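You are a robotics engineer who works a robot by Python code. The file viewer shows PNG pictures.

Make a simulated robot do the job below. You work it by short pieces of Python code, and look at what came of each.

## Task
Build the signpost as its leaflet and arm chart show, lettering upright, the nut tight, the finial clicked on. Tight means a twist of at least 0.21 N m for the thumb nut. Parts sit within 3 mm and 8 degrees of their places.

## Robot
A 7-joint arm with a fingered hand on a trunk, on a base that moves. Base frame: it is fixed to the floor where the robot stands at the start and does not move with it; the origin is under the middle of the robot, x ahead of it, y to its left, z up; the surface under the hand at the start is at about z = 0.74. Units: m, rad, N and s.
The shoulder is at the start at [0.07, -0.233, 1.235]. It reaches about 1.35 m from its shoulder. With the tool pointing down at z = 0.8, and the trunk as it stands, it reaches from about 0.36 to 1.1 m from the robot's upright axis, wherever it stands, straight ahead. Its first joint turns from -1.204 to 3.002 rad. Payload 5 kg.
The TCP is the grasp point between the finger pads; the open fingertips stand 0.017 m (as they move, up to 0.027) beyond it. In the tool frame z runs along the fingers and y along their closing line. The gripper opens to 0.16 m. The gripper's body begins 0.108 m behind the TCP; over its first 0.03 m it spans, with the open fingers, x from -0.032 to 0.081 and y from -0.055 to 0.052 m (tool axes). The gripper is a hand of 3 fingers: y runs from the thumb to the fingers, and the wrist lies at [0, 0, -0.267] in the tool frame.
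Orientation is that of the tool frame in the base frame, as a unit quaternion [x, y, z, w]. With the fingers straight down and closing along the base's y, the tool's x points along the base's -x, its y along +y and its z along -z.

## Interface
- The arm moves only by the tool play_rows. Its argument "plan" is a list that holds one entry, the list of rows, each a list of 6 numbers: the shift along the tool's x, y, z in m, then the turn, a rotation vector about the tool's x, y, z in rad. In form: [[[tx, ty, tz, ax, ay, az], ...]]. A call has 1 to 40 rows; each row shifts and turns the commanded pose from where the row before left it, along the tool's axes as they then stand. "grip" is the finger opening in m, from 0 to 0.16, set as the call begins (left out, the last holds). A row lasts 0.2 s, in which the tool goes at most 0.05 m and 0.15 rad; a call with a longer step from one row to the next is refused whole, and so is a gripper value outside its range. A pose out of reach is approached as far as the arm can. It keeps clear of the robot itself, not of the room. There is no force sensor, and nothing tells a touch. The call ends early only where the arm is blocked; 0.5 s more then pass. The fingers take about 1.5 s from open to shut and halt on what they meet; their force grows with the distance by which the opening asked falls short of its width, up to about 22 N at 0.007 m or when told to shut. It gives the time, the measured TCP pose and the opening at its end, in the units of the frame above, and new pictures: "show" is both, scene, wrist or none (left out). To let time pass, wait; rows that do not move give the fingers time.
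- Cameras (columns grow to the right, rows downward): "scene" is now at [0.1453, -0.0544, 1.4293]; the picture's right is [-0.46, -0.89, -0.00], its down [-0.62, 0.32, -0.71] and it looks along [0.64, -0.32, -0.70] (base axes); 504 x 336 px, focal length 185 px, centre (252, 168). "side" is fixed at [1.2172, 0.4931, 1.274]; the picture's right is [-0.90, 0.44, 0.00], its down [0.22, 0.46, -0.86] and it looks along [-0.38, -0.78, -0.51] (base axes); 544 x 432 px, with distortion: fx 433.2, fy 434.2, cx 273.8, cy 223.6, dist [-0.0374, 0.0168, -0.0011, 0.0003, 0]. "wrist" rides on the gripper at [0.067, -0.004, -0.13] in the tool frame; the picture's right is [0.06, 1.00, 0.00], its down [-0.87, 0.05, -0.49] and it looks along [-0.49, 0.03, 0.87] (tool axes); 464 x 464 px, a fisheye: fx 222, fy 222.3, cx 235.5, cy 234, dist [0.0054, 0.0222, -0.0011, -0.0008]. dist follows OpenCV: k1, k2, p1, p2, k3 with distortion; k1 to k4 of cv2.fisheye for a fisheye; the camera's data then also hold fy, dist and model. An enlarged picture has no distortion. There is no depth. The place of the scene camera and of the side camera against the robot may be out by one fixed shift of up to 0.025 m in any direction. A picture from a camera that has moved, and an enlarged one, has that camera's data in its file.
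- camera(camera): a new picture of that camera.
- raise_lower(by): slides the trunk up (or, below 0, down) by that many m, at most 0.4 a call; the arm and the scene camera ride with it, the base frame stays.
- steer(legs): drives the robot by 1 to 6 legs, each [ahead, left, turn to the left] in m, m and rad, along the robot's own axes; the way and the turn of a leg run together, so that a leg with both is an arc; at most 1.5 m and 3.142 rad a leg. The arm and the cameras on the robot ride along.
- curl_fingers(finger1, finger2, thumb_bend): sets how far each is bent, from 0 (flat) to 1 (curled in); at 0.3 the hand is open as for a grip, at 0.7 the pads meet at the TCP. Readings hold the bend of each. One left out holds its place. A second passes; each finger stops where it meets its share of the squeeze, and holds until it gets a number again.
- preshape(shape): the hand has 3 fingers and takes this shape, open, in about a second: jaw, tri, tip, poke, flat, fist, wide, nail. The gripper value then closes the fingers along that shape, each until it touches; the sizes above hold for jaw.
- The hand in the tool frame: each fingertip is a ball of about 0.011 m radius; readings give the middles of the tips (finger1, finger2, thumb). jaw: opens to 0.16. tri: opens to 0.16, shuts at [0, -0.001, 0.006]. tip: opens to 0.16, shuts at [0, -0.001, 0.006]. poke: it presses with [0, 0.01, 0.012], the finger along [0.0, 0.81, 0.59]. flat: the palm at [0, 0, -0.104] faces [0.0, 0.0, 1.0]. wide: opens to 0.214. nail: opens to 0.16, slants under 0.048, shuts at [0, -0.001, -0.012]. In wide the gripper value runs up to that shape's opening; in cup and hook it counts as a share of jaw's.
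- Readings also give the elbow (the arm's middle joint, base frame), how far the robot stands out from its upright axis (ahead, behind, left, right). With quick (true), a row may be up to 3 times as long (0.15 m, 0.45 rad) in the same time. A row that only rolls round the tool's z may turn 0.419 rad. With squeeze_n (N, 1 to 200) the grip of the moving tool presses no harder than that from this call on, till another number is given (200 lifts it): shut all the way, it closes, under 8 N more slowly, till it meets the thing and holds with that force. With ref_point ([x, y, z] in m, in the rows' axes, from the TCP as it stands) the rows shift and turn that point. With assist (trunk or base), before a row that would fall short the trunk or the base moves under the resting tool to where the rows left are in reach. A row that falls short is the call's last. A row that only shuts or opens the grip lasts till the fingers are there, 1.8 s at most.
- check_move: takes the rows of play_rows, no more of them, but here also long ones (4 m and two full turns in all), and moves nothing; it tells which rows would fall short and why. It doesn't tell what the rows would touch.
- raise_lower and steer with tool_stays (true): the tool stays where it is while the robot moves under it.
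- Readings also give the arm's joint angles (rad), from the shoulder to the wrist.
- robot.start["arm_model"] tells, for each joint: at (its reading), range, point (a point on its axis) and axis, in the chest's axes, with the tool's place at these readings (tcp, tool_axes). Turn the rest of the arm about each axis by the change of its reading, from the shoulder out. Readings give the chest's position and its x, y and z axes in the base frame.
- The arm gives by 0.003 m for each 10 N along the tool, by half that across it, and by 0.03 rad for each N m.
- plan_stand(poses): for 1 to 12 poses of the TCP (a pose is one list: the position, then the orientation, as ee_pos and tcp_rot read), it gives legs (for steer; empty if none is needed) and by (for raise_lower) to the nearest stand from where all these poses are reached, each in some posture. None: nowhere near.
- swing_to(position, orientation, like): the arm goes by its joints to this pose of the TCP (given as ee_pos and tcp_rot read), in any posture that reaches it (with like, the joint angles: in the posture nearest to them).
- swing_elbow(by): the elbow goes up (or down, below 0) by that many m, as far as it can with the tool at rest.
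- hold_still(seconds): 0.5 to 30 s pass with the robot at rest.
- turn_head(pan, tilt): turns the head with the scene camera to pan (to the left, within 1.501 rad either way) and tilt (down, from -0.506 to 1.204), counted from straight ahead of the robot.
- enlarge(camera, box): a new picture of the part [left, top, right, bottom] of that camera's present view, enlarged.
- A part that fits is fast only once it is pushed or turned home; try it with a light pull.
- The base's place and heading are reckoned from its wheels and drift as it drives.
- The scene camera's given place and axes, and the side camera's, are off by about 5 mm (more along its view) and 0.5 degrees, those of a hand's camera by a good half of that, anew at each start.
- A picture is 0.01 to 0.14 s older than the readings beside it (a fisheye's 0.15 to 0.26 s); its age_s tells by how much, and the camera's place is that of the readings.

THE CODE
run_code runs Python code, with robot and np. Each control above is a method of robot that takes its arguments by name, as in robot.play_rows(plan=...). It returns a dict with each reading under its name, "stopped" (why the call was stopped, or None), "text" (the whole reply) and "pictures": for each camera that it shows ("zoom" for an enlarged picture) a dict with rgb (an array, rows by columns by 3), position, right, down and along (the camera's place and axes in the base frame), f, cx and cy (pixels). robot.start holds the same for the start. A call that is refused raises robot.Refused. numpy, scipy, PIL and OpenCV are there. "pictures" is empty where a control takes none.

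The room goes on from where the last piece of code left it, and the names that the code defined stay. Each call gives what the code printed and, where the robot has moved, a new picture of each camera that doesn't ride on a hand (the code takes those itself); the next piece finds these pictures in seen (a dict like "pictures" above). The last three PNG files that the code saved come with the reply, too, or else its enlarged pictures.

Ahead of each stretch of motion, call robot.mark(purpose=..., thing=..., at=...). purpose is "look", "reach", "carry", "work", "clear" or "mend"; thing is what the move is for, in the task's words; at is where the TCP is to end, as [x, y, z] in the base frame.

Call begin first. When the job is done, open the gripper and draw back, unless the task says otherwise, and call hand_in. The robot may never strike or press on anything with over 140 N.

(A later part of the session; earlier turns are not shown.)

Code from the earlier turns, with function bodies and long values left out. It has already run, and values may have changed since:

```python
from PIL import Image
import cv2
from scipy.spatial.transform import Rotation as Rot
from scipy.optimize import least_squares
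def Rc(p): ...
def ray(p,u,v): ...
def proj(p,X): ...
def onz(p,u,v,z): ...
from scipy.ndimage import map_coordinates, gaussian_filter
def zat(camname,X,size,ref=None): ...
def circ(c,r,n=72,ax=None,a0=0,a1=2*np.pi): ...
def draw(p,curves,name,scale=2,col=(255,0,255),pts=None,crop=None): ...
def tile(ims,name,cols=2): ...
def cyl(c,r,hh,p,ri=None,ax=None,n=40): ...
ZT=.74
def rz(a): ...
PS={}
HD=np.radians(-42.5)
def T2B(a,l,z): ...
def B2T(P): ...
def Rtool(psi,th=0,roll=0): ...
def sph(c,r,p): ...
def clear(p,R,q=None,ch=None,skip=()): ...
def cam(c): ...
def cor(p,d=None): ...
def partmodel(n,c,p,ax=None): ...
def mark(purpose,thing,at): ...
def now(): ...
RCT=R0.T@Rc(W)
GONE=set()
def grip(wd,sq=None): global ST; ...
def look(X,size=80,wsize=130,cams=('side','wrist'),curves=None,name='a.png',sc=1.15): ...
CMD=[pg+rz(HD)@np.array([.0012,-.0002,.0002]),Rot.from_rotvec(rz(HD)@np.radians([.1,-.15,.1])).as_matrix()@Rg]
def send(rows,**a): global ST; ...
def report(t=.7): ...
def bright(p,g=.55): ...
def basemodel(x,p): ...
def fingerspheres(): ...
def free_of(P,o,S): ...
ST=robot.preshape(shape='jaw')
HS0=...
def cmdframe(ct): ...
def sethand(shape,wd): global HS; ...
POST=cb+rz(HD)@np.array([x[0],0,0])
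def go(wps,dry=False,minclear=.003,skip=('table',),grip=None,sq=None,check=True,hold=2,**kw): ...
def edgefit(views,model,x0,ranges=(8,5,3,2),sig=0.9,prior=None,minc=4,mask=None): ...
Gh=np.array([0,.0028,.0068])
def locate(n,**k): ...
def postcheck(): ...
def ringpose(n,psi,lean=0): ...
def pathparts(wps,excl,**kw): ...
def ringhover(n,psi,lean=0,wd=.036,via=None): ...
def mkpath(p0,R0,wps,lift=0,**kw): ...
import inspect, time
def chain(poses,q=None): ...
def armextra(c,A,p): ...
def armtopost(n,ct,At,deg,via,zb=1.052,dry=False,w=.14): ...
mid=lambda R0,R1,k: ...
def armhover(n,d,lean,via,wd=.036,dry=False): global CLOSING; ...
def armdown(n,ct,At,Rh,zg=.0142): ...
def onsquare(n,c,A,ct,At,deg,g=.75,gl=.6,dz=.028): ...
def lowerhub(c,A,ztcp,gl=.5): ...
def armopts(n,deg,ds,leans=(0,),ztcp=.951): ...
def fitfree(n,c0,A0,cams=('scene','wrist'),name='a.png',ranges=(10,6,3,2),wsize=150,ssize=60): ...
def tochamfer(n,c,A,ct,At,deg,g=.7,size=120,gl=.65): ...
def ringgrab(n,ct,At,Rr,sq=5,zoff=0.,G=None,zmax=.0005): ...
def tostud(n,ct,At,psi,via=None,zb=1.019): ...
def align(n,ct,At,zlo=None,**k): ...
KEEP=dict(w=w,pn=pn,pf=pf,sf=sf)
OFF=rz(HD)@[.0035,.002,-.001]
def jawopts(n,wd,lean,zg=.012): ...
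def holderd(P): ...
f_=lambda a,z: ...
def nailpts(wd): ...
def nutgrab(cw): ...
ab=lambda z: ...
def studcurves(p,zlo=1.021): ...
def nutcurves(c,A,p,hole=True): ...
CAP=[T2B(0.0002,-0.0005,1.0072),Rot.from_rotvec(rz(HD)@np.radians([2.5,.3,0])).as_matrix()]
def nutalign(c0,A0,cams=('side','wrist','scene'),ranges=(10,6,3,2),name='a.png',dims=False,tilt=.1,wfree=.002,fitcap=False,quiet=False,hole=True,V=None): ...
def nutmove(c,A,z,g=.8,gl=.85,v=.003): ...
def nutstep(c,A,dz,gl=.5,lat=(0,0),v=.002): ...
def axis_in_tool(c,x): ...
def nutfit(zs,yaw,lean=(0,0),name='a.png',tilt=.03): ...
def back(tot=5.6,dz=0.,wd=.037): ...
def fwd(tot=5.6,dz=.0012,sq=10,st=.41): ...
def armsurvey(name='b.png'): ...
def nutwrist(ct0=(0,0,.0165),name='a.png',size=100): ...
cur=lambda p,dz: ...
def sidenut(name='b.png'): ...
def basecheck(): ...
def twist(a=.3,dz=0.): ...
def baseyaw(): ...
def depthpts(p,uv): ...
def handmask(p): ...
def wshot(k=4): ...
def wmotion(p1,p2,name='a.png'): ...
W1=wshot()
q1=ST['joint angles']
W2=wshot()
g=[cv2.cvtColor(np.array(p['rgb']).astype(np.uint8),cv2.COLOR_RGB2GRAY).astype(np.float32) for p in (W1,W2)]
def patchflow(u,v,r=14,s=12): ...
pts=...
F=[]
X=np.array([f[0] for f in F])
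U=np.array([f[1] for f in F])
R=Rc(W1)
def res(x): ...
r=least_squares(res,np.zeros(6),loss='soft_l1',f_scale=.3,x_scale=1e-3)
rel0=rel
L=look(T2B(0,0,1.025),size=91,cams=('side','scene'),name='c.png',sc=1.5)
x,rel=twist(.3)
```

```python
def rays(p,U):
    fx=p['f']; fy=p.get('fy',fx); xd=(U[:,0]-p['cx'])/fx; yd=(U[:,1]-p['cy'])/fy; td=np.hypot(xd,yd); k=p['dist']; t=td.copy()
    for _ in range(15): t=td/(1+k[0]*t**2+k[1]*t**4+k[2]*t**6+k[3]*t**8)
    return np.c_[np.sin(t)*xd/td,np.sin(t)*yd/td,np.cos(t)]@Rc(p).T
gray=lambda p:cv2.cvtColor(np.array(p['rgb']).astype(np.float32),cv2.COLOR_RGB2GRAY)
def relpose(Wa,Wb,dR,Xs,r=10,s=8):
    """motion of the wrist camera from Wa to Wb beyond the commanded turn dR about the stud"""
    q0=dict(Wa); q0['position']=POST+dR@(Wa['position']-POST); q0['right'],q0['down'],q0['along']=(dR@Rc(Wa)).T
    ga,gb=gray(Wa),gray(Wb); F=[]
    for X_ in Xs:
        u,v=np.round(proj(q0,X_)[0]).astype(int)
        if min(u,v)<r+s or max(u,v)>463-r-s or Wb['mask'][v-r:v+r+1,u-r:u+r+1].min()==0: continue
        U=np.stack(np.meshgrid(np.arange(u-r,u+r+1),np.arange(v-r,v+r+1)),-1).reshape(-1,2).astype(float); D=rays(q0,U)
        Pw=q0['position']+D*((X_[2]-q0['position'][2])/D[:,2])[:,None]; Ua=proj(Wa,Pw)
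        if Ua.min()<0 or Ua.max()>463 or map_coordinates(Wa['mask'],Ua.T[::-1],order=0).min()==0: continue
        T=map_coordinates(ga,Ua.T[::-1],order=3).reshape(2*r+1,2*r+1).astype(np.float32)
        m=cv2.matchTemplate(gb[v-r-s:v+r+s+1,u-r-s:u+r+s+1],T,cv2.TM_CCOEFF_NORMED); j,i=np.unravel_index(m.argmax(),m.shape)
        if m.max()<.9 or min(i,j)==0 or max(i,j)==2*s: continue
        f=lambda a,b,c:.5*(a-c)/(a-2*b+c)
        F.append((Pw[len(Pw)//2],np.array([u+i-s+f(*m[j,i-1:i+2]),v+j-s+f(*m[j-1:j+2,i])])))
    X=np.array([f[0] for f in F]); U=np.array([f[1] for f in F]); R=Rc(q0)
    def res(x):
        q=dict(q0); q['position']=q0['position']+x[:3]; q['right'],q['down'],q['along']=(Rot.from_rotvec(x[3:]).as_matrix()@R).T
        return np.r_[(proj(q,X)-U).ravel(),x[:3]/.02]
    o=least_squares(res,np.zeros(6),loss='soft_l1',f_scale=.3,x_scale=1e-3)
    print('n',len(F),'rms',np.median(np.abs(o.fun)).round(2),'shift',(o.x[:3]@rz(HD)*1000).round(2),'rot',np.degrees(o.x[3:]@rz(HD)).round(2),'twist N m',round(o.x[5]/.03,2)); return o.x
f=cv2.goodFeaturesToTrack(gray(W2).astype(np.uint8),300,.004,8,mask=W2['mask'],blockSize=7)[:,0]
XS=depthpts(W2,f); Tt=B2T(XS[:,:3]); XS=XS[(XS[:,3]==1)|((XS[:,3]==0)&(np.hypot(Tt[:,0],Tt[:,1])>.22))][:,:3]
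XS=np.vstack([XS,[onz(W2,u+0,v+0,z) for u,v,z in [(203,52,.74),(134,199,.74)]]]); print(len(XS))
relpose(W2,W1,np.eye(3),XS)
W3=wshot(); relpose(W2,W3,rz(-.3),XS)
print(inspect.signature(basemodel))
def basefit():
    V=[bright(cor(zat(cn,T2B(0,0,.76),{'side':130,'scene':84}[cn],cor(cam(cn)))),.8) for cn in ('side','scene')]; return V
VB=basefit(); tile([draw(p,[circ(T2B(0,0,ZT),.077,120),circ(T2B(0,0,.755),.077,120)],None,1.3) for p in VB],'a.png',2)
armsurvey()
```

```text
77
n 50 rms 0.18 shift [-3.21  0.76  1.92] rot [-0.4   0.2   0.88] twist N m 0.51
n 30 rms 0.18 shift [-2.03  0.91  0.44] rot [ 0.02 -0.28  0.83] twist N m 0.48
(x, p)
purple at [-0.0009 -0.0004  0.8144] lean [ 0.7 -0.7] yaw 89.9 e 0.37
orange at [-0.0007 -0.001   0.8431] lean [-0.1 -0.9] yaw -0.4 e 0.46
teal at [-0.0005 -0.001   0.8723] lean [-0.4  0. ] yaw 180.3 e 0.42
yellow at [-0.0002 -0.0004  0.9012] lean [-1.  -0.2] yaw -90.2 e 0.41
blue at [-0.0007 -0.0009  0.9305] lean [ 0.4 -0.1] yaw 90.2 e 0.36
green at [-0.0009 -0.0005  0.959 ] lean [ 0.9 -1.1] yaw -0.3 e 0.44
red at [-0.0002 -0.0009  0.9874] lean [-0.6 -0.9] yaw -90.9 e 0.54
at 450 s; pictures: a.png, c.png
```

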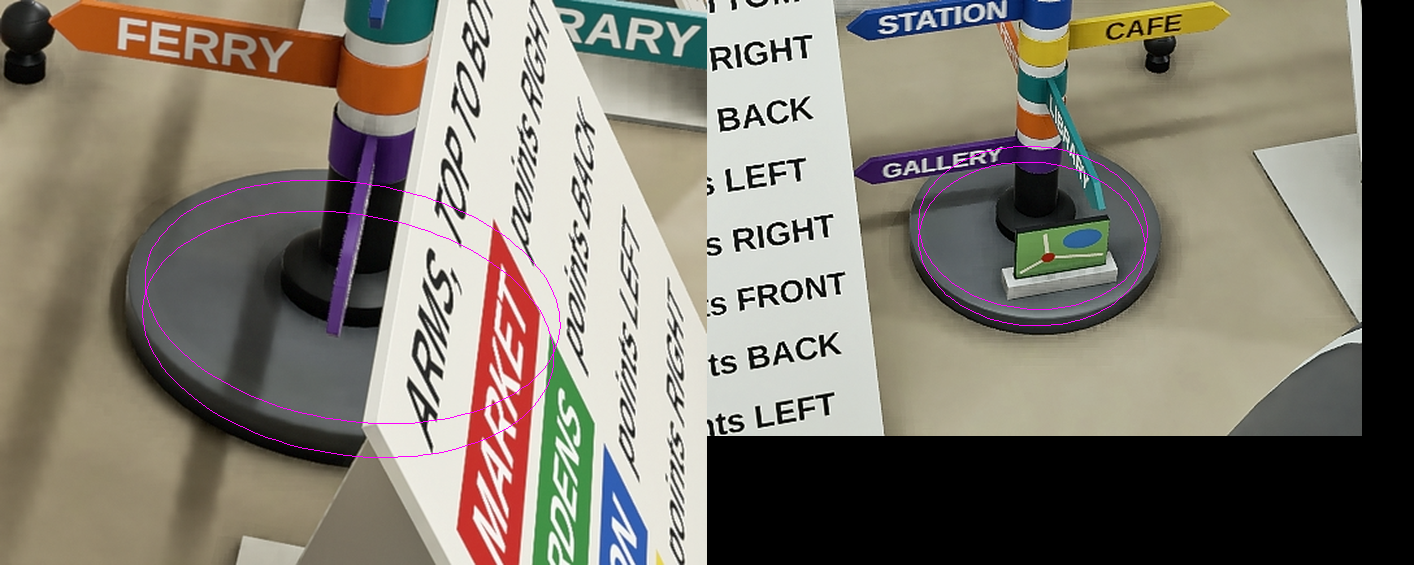

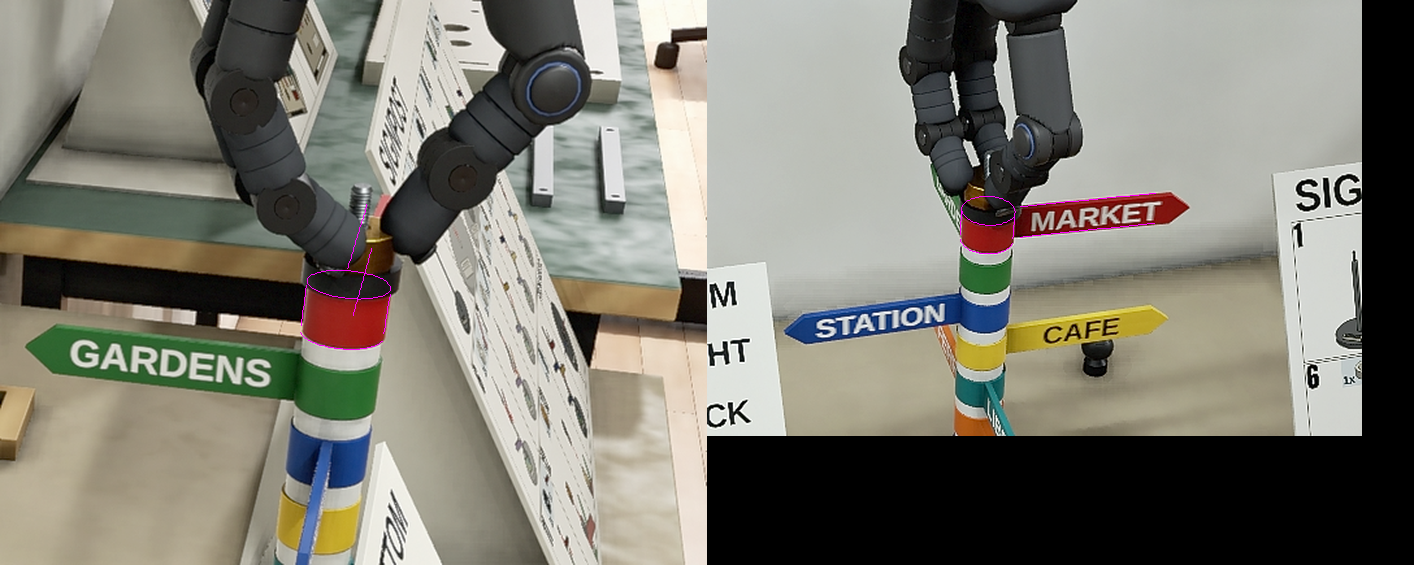

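```python
tile([draw(L[k],[],None,1.5) for k in ('side','scene')],'b.png',2)
rel0=rel; x,rel=twist(.2); print('slip',round((rel-rel0+8)%30-8,1))
W4=wshot(); relpose(W2,W4,rz(-.5),XS)
L2=look(T2B(0,0,1.025),size=91,cams=('side','scene'),name='c.png',sc=1.5)
```

```text
t 450.5 cmd [0.0025 0.0021 1.0257] grip 0.0184 q [ 0.46  2.15 -0.66  2.02 -1.23  0.41  2.61] read-cmd [-2.2 -2.5  7.7] [-0.3 -1.   8.9] deg [0.12 0.65 0.34]
nut in tool [-3.24  0.11 19.45] yaw 20.1 rel 17.8 psi 92.2 h 28.4 e 0.25
[[0.0142, 0.0093, 0.0036], [-0.0146, 0.0147, 0.0052], [0.0002, -0.0209, 0.0019]] 2.608
slip 0.1
n 13 rms 0.19 shift [-1.8   0.77 -0.88] rot [ 0.08 -0.08  2.53] twist N m 1.47
at 450 s; pictures: scene, side, b.png, a.png, c.png
```

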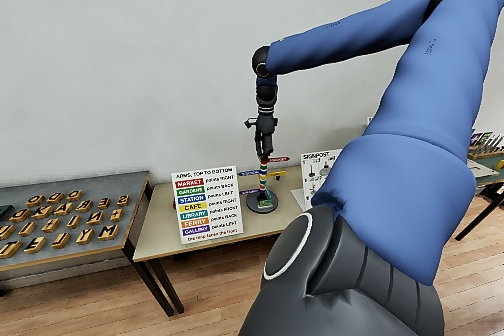

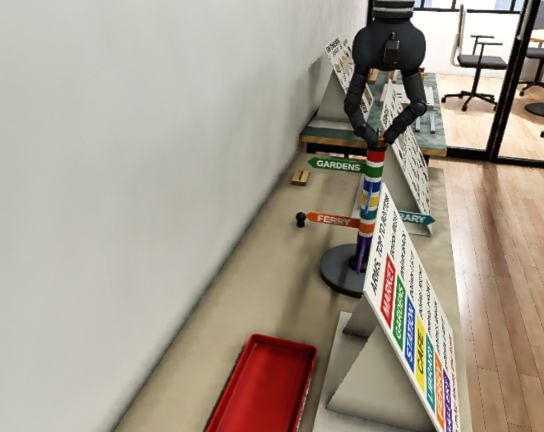

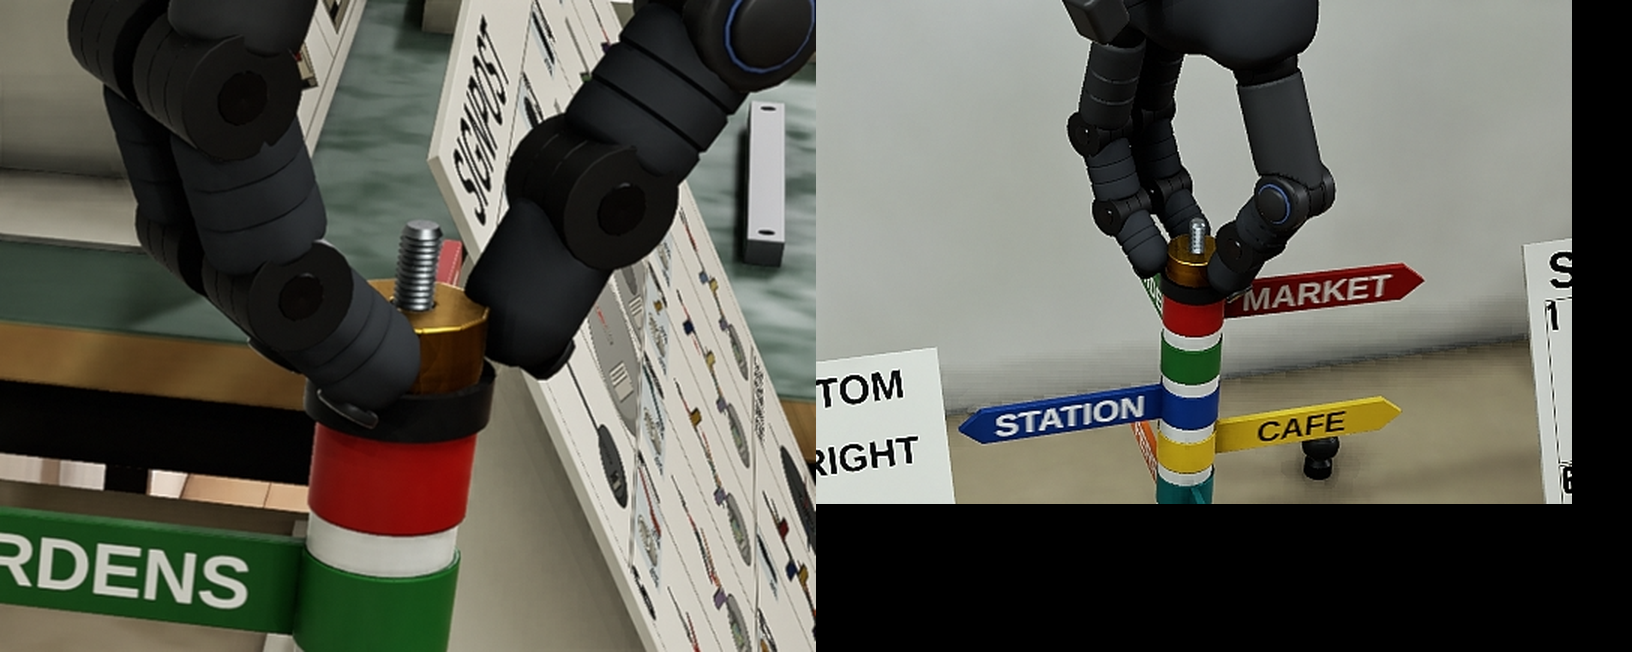

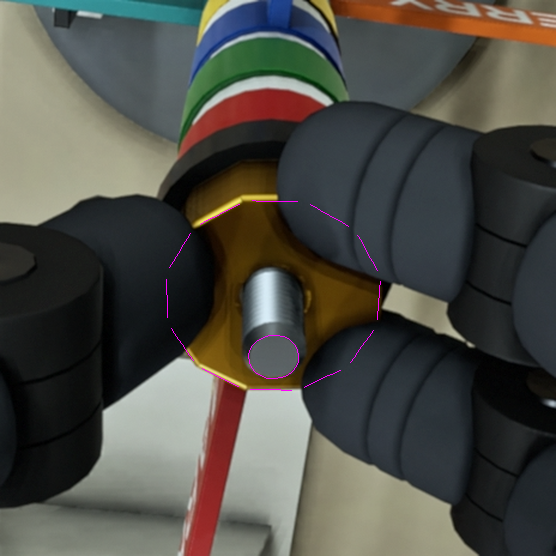

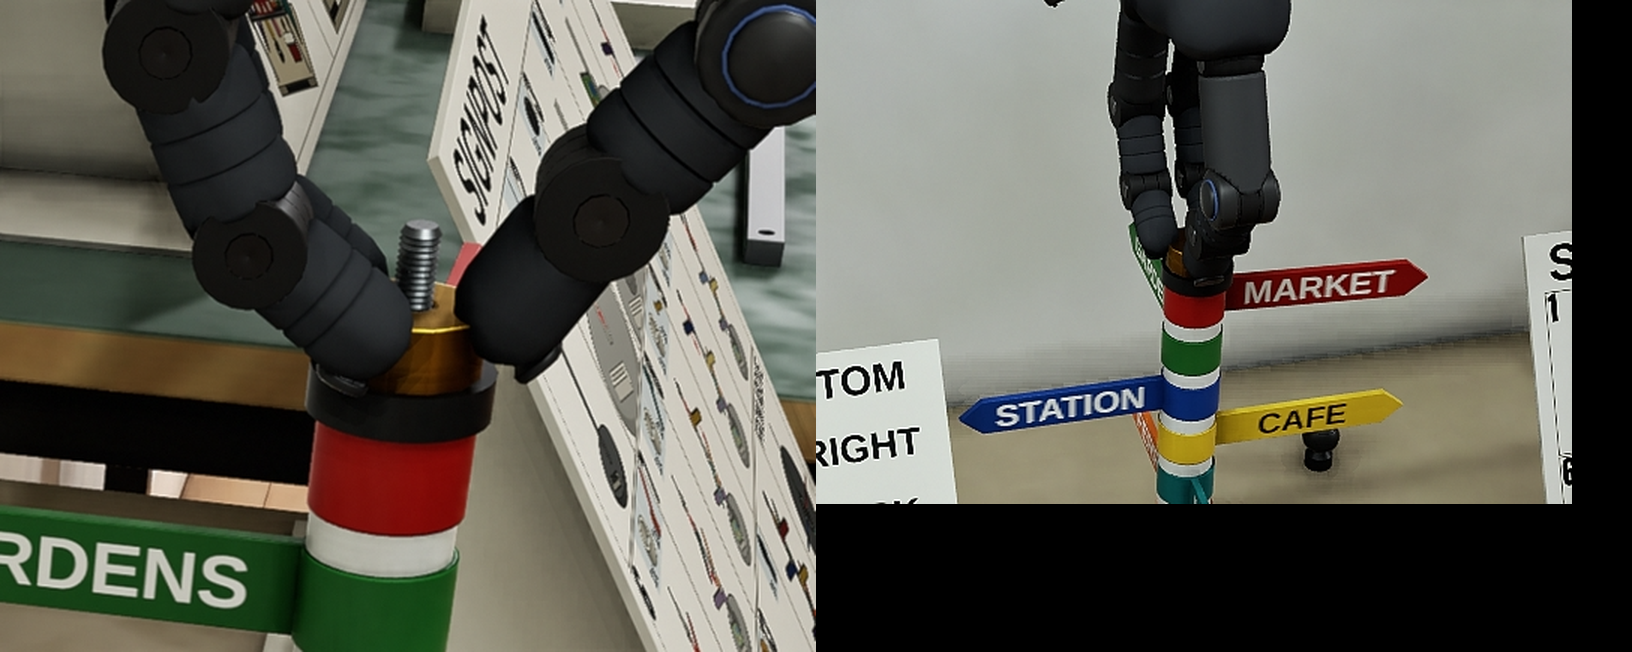

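```python
def feats(W):
    f=cv2.goodFeaturesToTrack(gray(W).astype(np.uint8),400,.003,7,mask=W['mask'],blockSize=7)[:,0]
    X=depthpts(W,f); T_=B2T(X[:,:3]); return X[(X[:,3]==1)|((X[:,3]==0)&(np.hypot(T_[:,0],T_[:,1])>.22))][:,:3]
X3=feats(W3); print(len(X3))
relpose(W3,W4,rz(-.2),X3); relpose(W3,W4,rz(-.2),X3,s=14); relpose(W3,W4,rz(-.17),X3); relpose(W2,W4,rz(-.5),XS,s=14)
relpose(W2,W3,rz(-.3),XS,s=14); relpose(W2,W3,rz(-.285),XS)
W4b=wshot(); relpose(W4,W4b,np.eye(3),feats(W4))
for W in (W1,W2,W3,W4): print(np.degrees(np.arctan2(*(Rc(W)@RCT.T)[[1,0],0])-HD).round(2),W.get('age_s'))
print(np.degrees(np.arctan2(CMD[1][1,0],CMD[1][0,0])-HD))
```

```text
85
n 34 rms 0.26 shift [-2.64 -3.1   0.52] rot [-0.06  0.09  1.52] twist N m 0.88
n 34 rms 0.24 shift [-2.23 -0.4   0.36] rot [-0.13  0.09  1.56] twist N m 0.91
n 37 rms 0.15 shift [-0.33  0.69  1.07] rot [-0.17  0.04 -0.21] twist N m -0.12
n 14 rms 0.2 shift [-2.4  -0.04  0.62] rot [ 0.1  -0.13  2.51] twist N m 1.46
n 30 rms 0.18 shift [-2.03  0.91  0.44] rot [ 0.02 -0.28  0.83] twist N m 0.48
n 34 rms 0.15 shift [-1.39  1.55  0.89] rot [ 0.01 -0.28  0.06] twist N m 0.04
n 62 rms 0.01 shift [ 0.02  0.05 -0.06] rot [-0. -0. -0.] twist N m -0.0
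120.34 0.189
120.63 0.185
103.71 0.177
92.25 0.175
91.8732126780472
at 450 s; pictures: none, as the robot has not moved
```

```python
mark('clear','thumb nut',CMD[0])
grip(.042); sethand('jaw',.042); time.sleep(.3)
W5=wshot(); print('released against held:'); relpose(W4,W5,rz(-.04),feats(W4)); print('released against the earlier unloaded picture:'); relpose(W2,W5,rz(-.5),XS,s=12)
x,rel=nutwrist((0,0,.012),name='a.png'); r_=sidenut('b.png'); print(baseyaw())
```

```text
t 452.0 grip 0.0422 bend [0.59, 0.59, 0.6] tips [[14.9, 32.5, 5.8], [-15.1, 31.9, 6.0], [-0.3, -33.0, 4.8]] tcp [ 0.0027 -0.0019  1.0313] None
released against held:
n 53 rms 0.1 shift [ 1.8  -2.08 -3.11] rot [-0.25  0.31 -0.15] twist N m -0.09
released against the earlier unloaded picture:
n 13 rms 0.17 shift [ 3.02  0.47 -4.05] rot [-0.39  0.23  0.21] twist N m 0.12
nut in tool [-0.68 -0.47 15.87] yaw 21.7 rel 19.9 psi 91.8 h 28.5 e 0.48
nut a,l mm [-0.21  0.11] z 1.0169 lean [-0.1  0.9] yaw 22.2 e 0.45 sh w,sc,si [[-0.0, 0.0, 0.0], [-0.2, -0.9, 0.0], [-0.4, -0.0, 0.1]]  
[-0.3 -0.2]
at 452 s; pictures: scene, side, a.png, b.png, c.png
```

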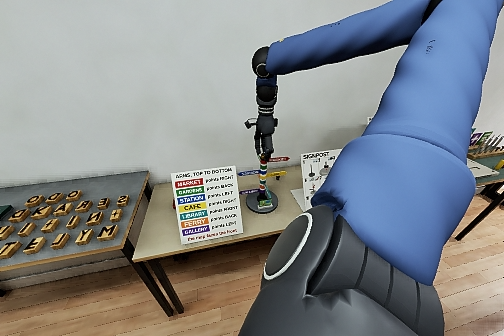

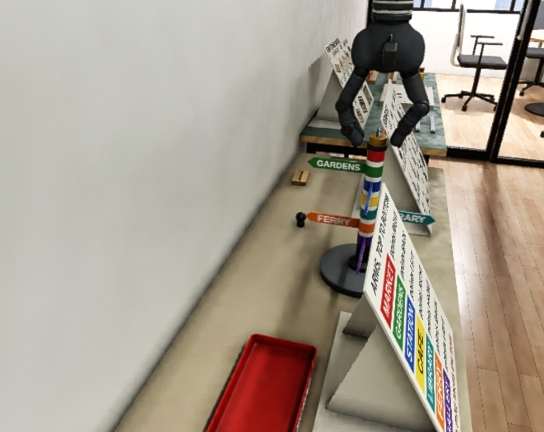

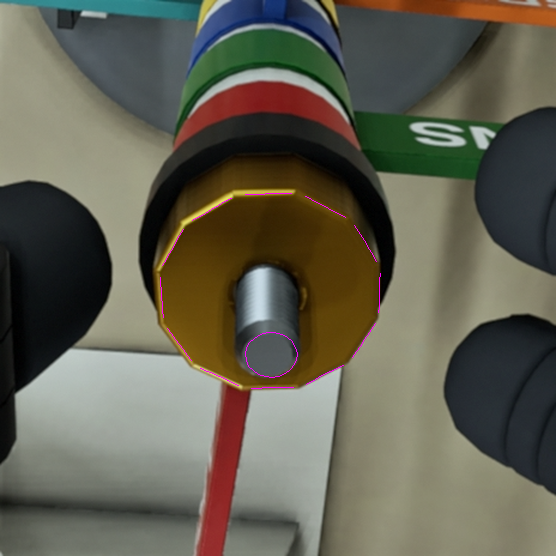

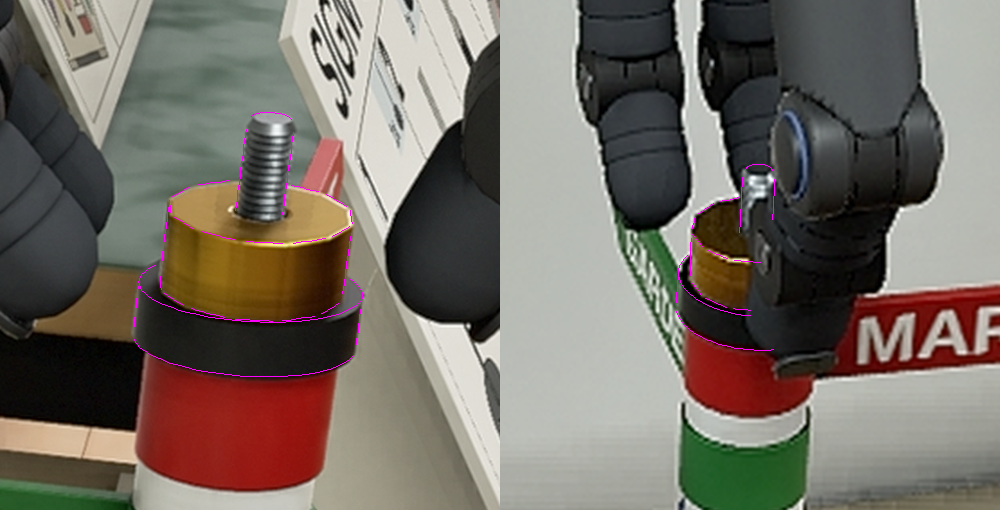

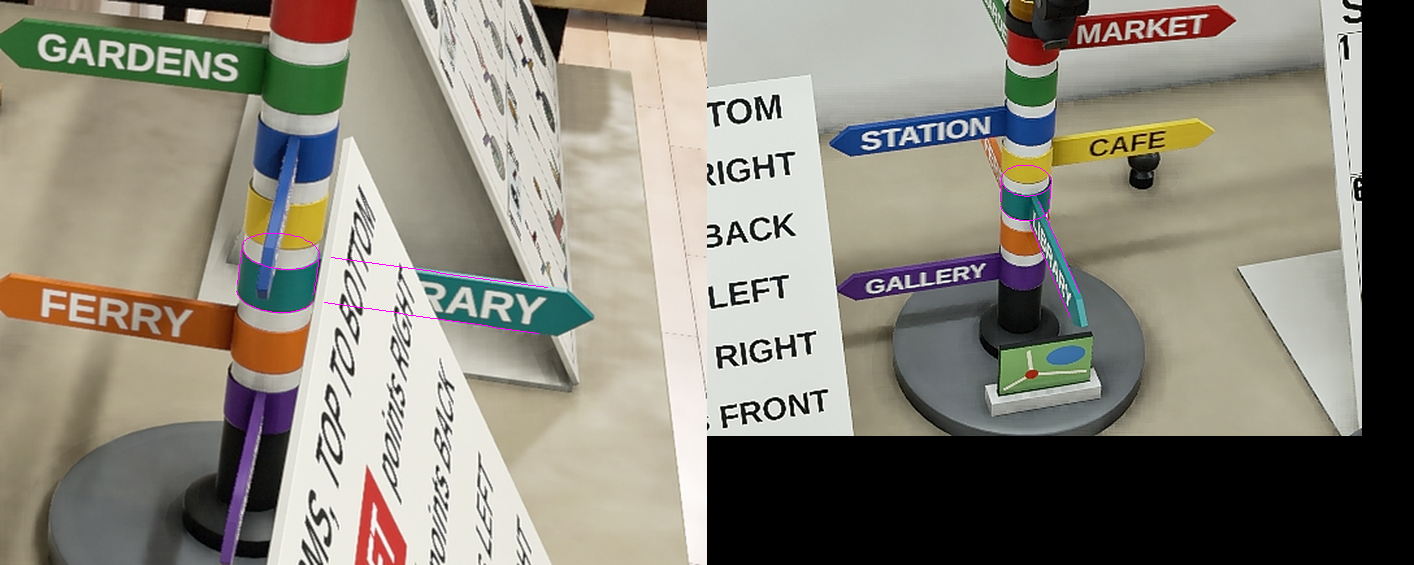

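```python
Vf=[bright(cor(zat(cn,PS['finial']+[0,0,.018],{'side':91,'scene':84}[cn],cor(cam(cn)))),.6) for cn in ('side','scene')]
ims=[]
for p,sc in zip(Vf,(3,6)):
    u,v=proj(p,PS['finial']+[0,0,.018])[0]; ims.append(draw(p,[],None,sc,crop=(u*sc-250,v*sc-280,u*sc+250,v*sc+280)))
ims.append(draw(KEEP['pf'],[],None,1.2))
tile(ims,'a.png',3)
FIN=dict(rb=.0088,hb=.009,rs=.0118,zs=.0236)
def fincurves(c,A,p):
    out=cyl(c,FIN['rb'],FIN['hb'],p,ax=A); d=A.T@(np.array(p['position'])-c); a=np.arctan2(d[1],d[0])
    return [circ(c+A[:,2]*FIN['hb'],FIN['rb'],30,A,a-1.5,a+1.5)]+out[1:]+[sph(c+A[:,2]*FIN['zs'],FIN['rs'],p)]
def m(x,p):
    FIN.update(rb=x[2],hb=x[3],rs=x[4],zs=x[5]); return fincurves(np.r_[x[:2],ZT],np.eye(3),p)
def fmask(P,p,x):
    c=np.r_[x[:2],ZT]; n=len(P)-40; ok=np.ones(len(P),bool); ok[:n]=free_of(P[:n],p['position'],np.array([[*(c+[0,0,x[5]]),x[4]]])); ok[n:]=P[n:,2]>ZT+x[5]-.008
    if p['cam']=='scene': ok[n:]&=P[n:,2]<ZT+x[5]+.001
    return ok
x,e,E=edgefit(Vf,m,np.r_[PS['finial'][:2],.0088,.009,.0118,.0236],ranges=(8,5,3,2),mask=fmask); m(x,Vf[0]); print(B2T(np.r_[x[:2],ZT]),FIN,e)
ims=[]
for p,sc in zip(Vf,(3,6)):
    u,v=proj(p,PS['finial']+[0,0,.018])[0]; ims.append(draw(p,m(x,p),None,sc,crop=(u*sc-250,v*sc-280,u*sc+250,v*sc+280)))
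tile(ims,'b.png',2); xf=x
```

```text
[ 0.1611 -0.1461  0.7397] {'rb': np.float64(0.009113112855425614), 'hb': np.float64(0.009642683409344991), 'rs': np.float64(0.01231521178363985), 'zs': np.float64(0.024056896599970217)} 0.30472359694907575
at 452 s; pictures: a.png, b.png
```

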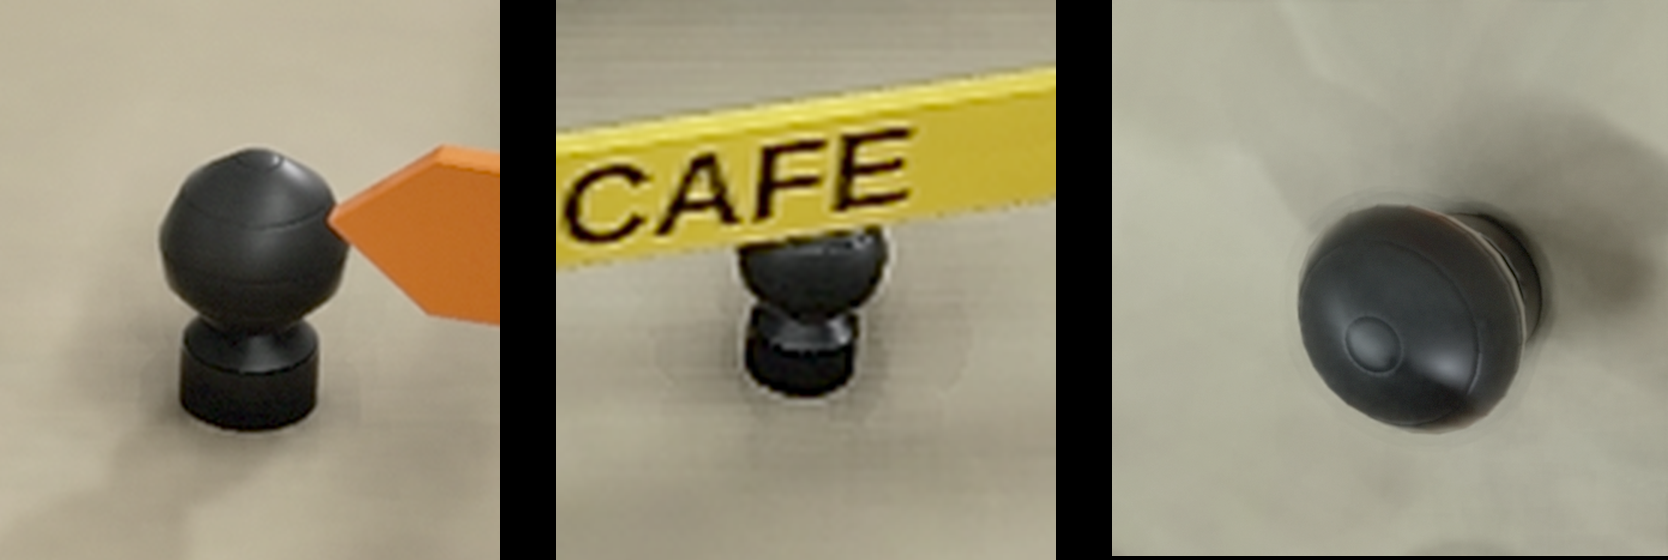

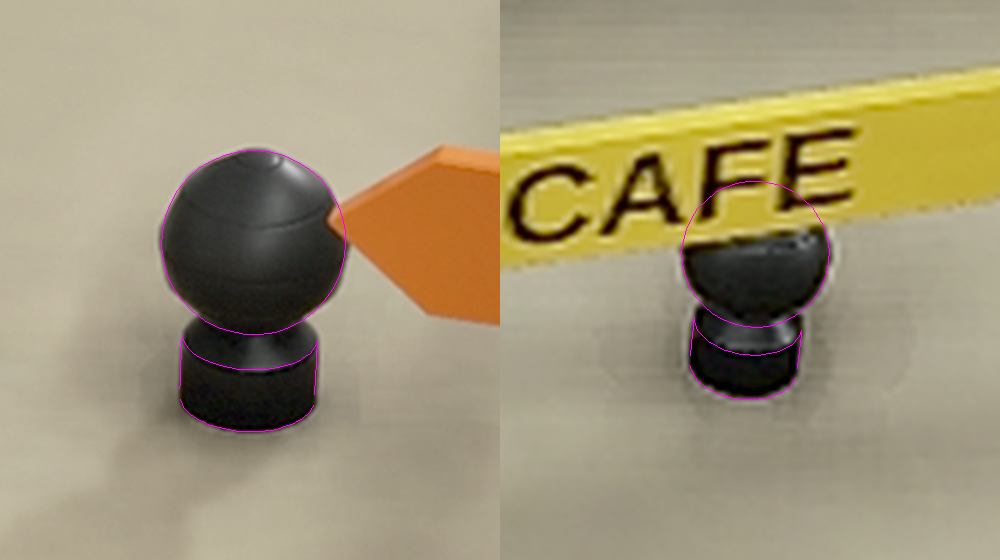

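```python
PS['finial']=np.r_[xf[:2],ZT]; _pm0=partmodel
def partmodel(n,c,p,ax=None):
    if n=='finial': return fincurves(np.array(c),np.eye(3) if ax is None else ax,p)
    return _pm0(n,c,p,ax)
Rf=Rtool(120); ZG=.0255
pf_=PS['finial']+OFF*[1,1,2]+[0,0,ZG]-Rf@Gh
wps=[(T2B(.003,.002,1.085),mid(CMD[1],Rf,.25)),(T2B(.10,-.095,1.075),mid(CMD[1],Rf,.8)),(T2B(.163,-.143,.96),Rf),(pf_+[0,0,.10],Rf),(pf_+[0,0,.035],Rf)]
sethand('jaw',.042); print('parts',pathparts(wps,('finial',)))
poses=mkpath(*CMD,wps,v=.04,ease=3.5,rnd=.02); print([clear(p,R,skip=('table',))[0] for p,R in poses])
mark('reach','finial',pf_)
go(wps,v=.04,ease=3.5,rnd=.02,minclear=.006)
def finwrist(ct,At=None,free=False,show='b.png',ranges=(14,9,5,3,2)):
    p0,Rt=now(); c0=p0+Rt@ct; A0=np.eye(3) if At is None else Rt@At; FS=fingerspheres()
    p=bright(cor(zat('wrist',c0+[0,0,.018],100,cor(cam('wrist')))),.6)
    ps=lambda x:(c0+x[:3],Rot.from_rotvec([x[3],x[4],0]).as_matrix()@A0)
    m=lambda x,p:fincurves(*ps(x),p)
    def mask(P,p,x):
        c,A=ps(x); n=len(P)-40; ok=free_of(P,p['position'],FS); ok[:n]&=free_of(P[:n],p['position'],np.array([[*(c+A[:,2]*FIN['zs']),FIN['rs']+.0004]])); return ok
    x,e,E=edgefit([p],m,np.zeros(5),ranges=ranges,prior=lambda x:np.r_[x[:2]/.006,x[2]/.002,x[3:]/(.05 if free else .001)],mask=mask)
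    if show: draw(p,m(x,p),show,1.2)
    c,A=ps(x); ct=Rt.T@(c-p0); print('finial in tool',(ct*1000).round(2),'bulb',(Rt.T@(c+A[:,2]*FIN['zs']-p0)*1000).round(2),'lean',np.degrees(A[:,2]@rz(HD))[:2].round(1),'e',round(e,2)); return ct,Rt.T@A
p0,Rt=now(); ct,At=finwrist(Rt.T@(PS['finial']-p0)); print(B2T(cmdframe(ct)),B2T(PS['finial']))
Vn=[bright(cor(zat(cn,T2B(0,0,1.025),{'side':91,'scene':84}[cn],cor(cam(cn)))),.75) for cn in ('side','scene')]
c,A,e,x,V=nutalign(np.r_[POST[:2],1.0169],rz(HD+np.radians(22)),cams=('side','scene'),ranges=(6,3,2,1.5),V=Vn,hole=False,tilt=.02,fitcap=True); NUTP=[c,A]; print(np.degrees(CAP[1][:,2]@rz(HD))[:2])
```

```text
parts 0.0168
[0.01, 0.012, 0.025, 0.038, 0.07, 0.1, 0.087, 0.074, 0.057, 0.044, 0.044, 0.044, 0.044, 0.044, 0.044, 0.044]
rows 16 clear (0.01, 'post', array([0.003, 0.002, 1.033])) margin 0.2
t 456.0 cmd [ 0.1622 -0.1455  0.805 ] grip 0.0418 q [ 0.19  1.92 -0.89  1.52 -0.9   0.38  1.8 ] read-cmd [-2.9 -4.   3.8] [-1.5 -4.1  2.5] deg [-0.08  0.47  0.25]
finial in tool [ 1.47  4.11 68.45] bulb [ 1.53  3.92 44.39] lean [ 0. -0.] e 0.43
[ 0.165  -0.1422  0.7366] [ 0.1611 -0.1461  0.7397]
nut a,l mm [-0.07 -0.4 ] z 1.0166 lean [-0.4  1.3] yaw 22.7 e 0.29 sh w,sc,si [[0.0, 0.0, 0.0], [-0.2, -0.6, -0.0], [-0.5, -0.1, 0.2]]  [-0.0001 -0.0011  1.0076]
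[ 0.1234 -0.038 ]
at 456 s; pictures: scene, side, b.png, a.png
```

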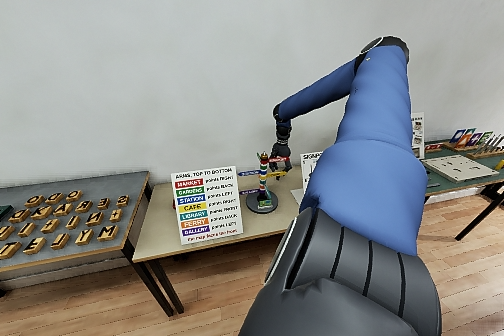

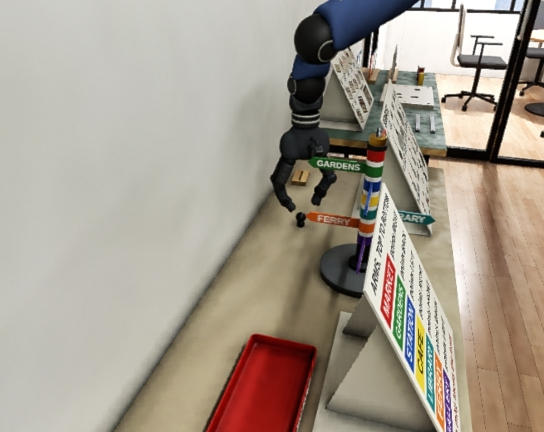

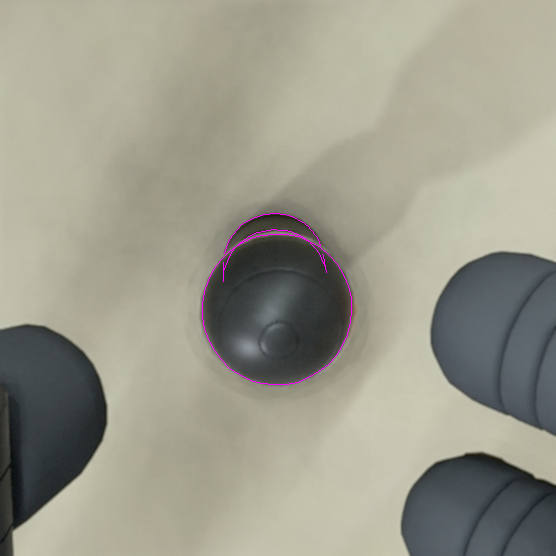

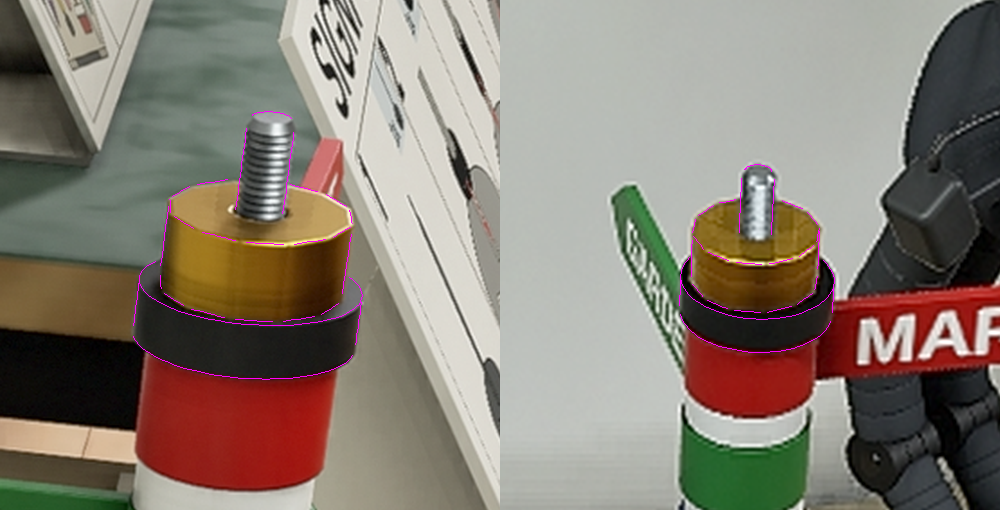

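```python
cw=cmdframe(ct); cw[2]=ZT-.0033; pf_=cw+[0,0,ZG]-Rf@Gh; sethand('jaw',.034)
go([(pf_+[0,0,.018],Rf),(pf_,Rf)],v=.012,ease=2.5,rnd=.004,hold=0,minclear=.002,grip=.034)
ct,At=finwrist(Rf.T@(cw-pf_)); p0,Rt=now(); print(ST['fingertips'],B2T(p0),'bulb by reading',(Rt.T@(PS['finial']+[0,0,FIN['zs']]-p0)*1000).round(1))
T_=np.array(ST['fingertips']); T_[:,0]=[.015,-.015,0]; T_[:,2]=[.006,.006,.005]
L=look(PS['finial']+[0,0,.025],size=91,cams=('side','scene'),curves=lambda p:[sph(p0+Rt@t,.011,p) for t in T_]+partmodel('finial',PS['finial'],p),sc=1.5)
```

```text
rows 6 clear (0.046, 'wall', array([ 0.162, -0.145,  0.802])) margin 0.57
t 457.5 cmd [ 0.1625 -0.1436  0.7687] grip 0.0334 q [ 0.18  1.87 -0.9   1.5  -0.88  0.34  1.8 ] read-cmd [-2.9 -2.   2.8] [-2.1 -2.2  2.5] deg [-0.12  0.49  0.24]
finial in tool [-2.33  2.64 31.63] bulb [-2.28  2.44  7.57] lean [ 0. -0.] e 0.44
[[0.0146, 0.0273, 0.0069], [-0.0144, 0.0267, 0.006], [-0.0008, -0.0287, 0.005]] [ 0.1597 -0.1456  0.7715] bulb by reading [-1.1  1.   7.7]
at 458 s; pictures: scene, side, b.png, a.png
```

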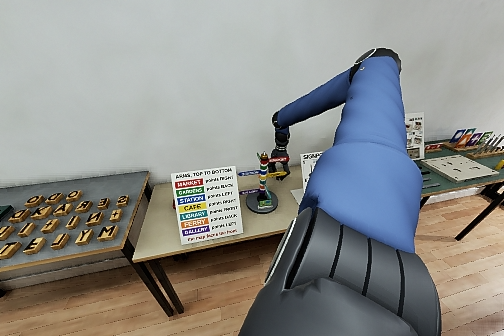

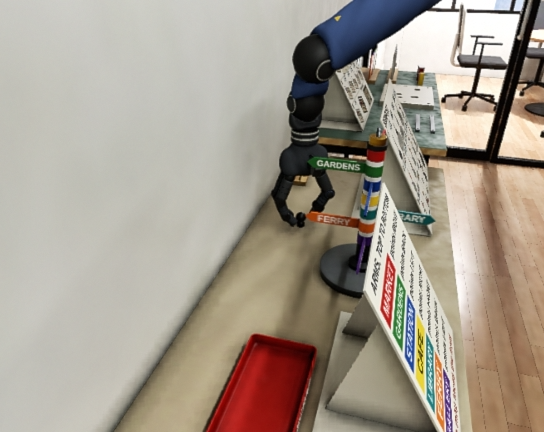

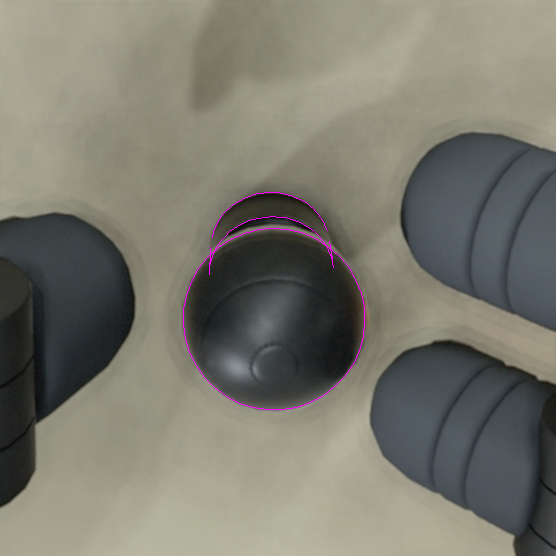

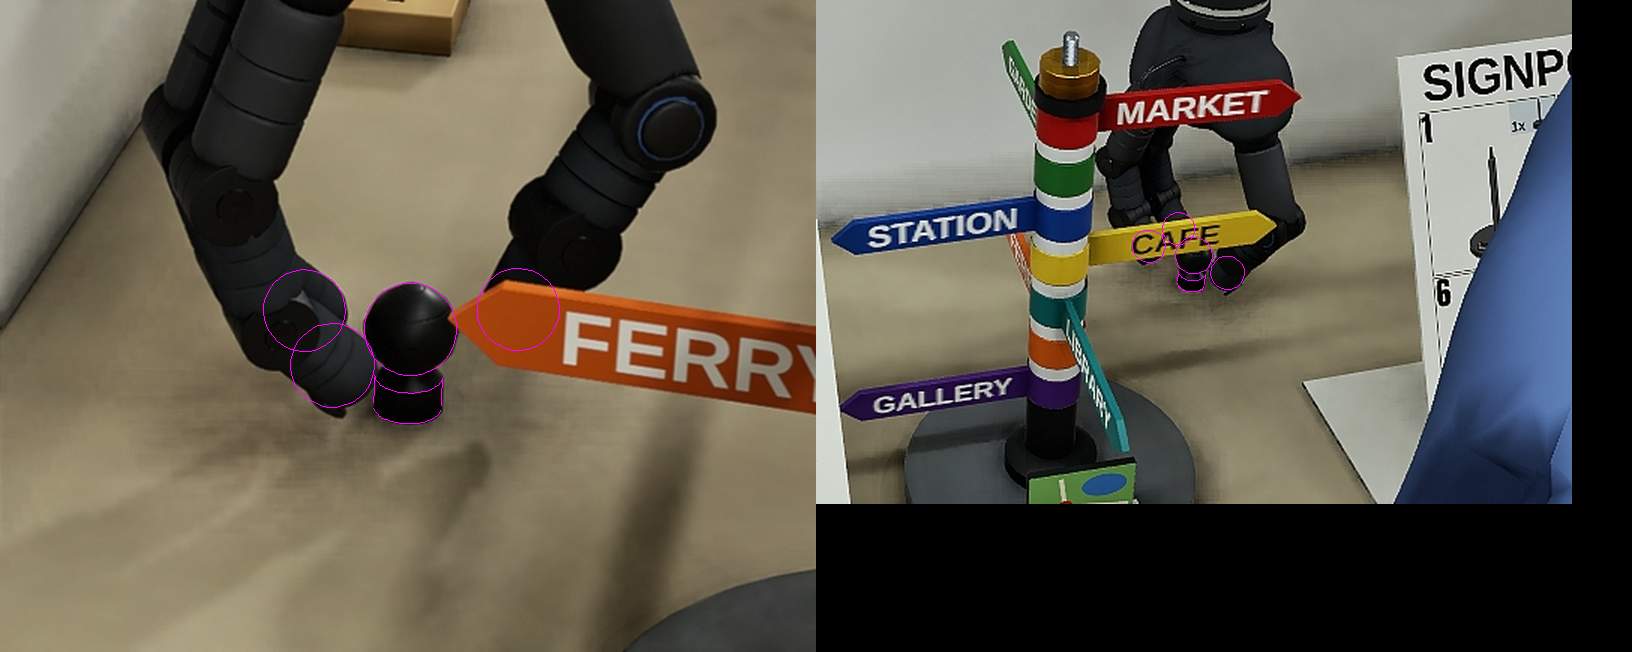

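```python
send([[-.0016,0,.0005,0,0,0]]); report(.5)
ct,At=finwrist(ct-[-.0016,0,.0005],show=None)
grip(0,sq=7); GONE.add('finial'); sethand('jaw',.02)
ct,At=finwrist(ct,free=True)
p0,Rt=now(); cf=p0+Rt@ct
L=look(PS['finial']+[0,0,.02],size=91,cams=('side',),curves=lambda p:partmodel('finial',PS['finial'],p),sc=1.8)
```

```text
t 458.0 cmd [ 0.1633 -0.145   0.7682] grip 0.0334 q [ 0.18  1.87 -0.9   1.5  -0.88  0.35  1.8 ] read-cmd [-5.7 -3.2  3.8] [-4.1 -2.1  3.7] deg [-0.16  0.57  0.17]
finial in tool [-1.83  2.76 30.93] bulb [-1.77  2.53  6.88] lean [ 0. -0.] e 0.43
t 459.3 grip 0.0151 bend [0.67, 0.65, 0.66] tips [[15.4, 17.3, 7.2], [-14.7, 20.3, 6.3], [0.2, -19.9, 4.8]] tcp [ 0.1577 -0.1481  0.7721] None
finial in tool [-0.83  2.17 31.03] bulb [-0.54  1.93  6.98] lean [-0.3  0.5] e 0.27
at 459 s; pictures: scene, side, b.png, a.png
```

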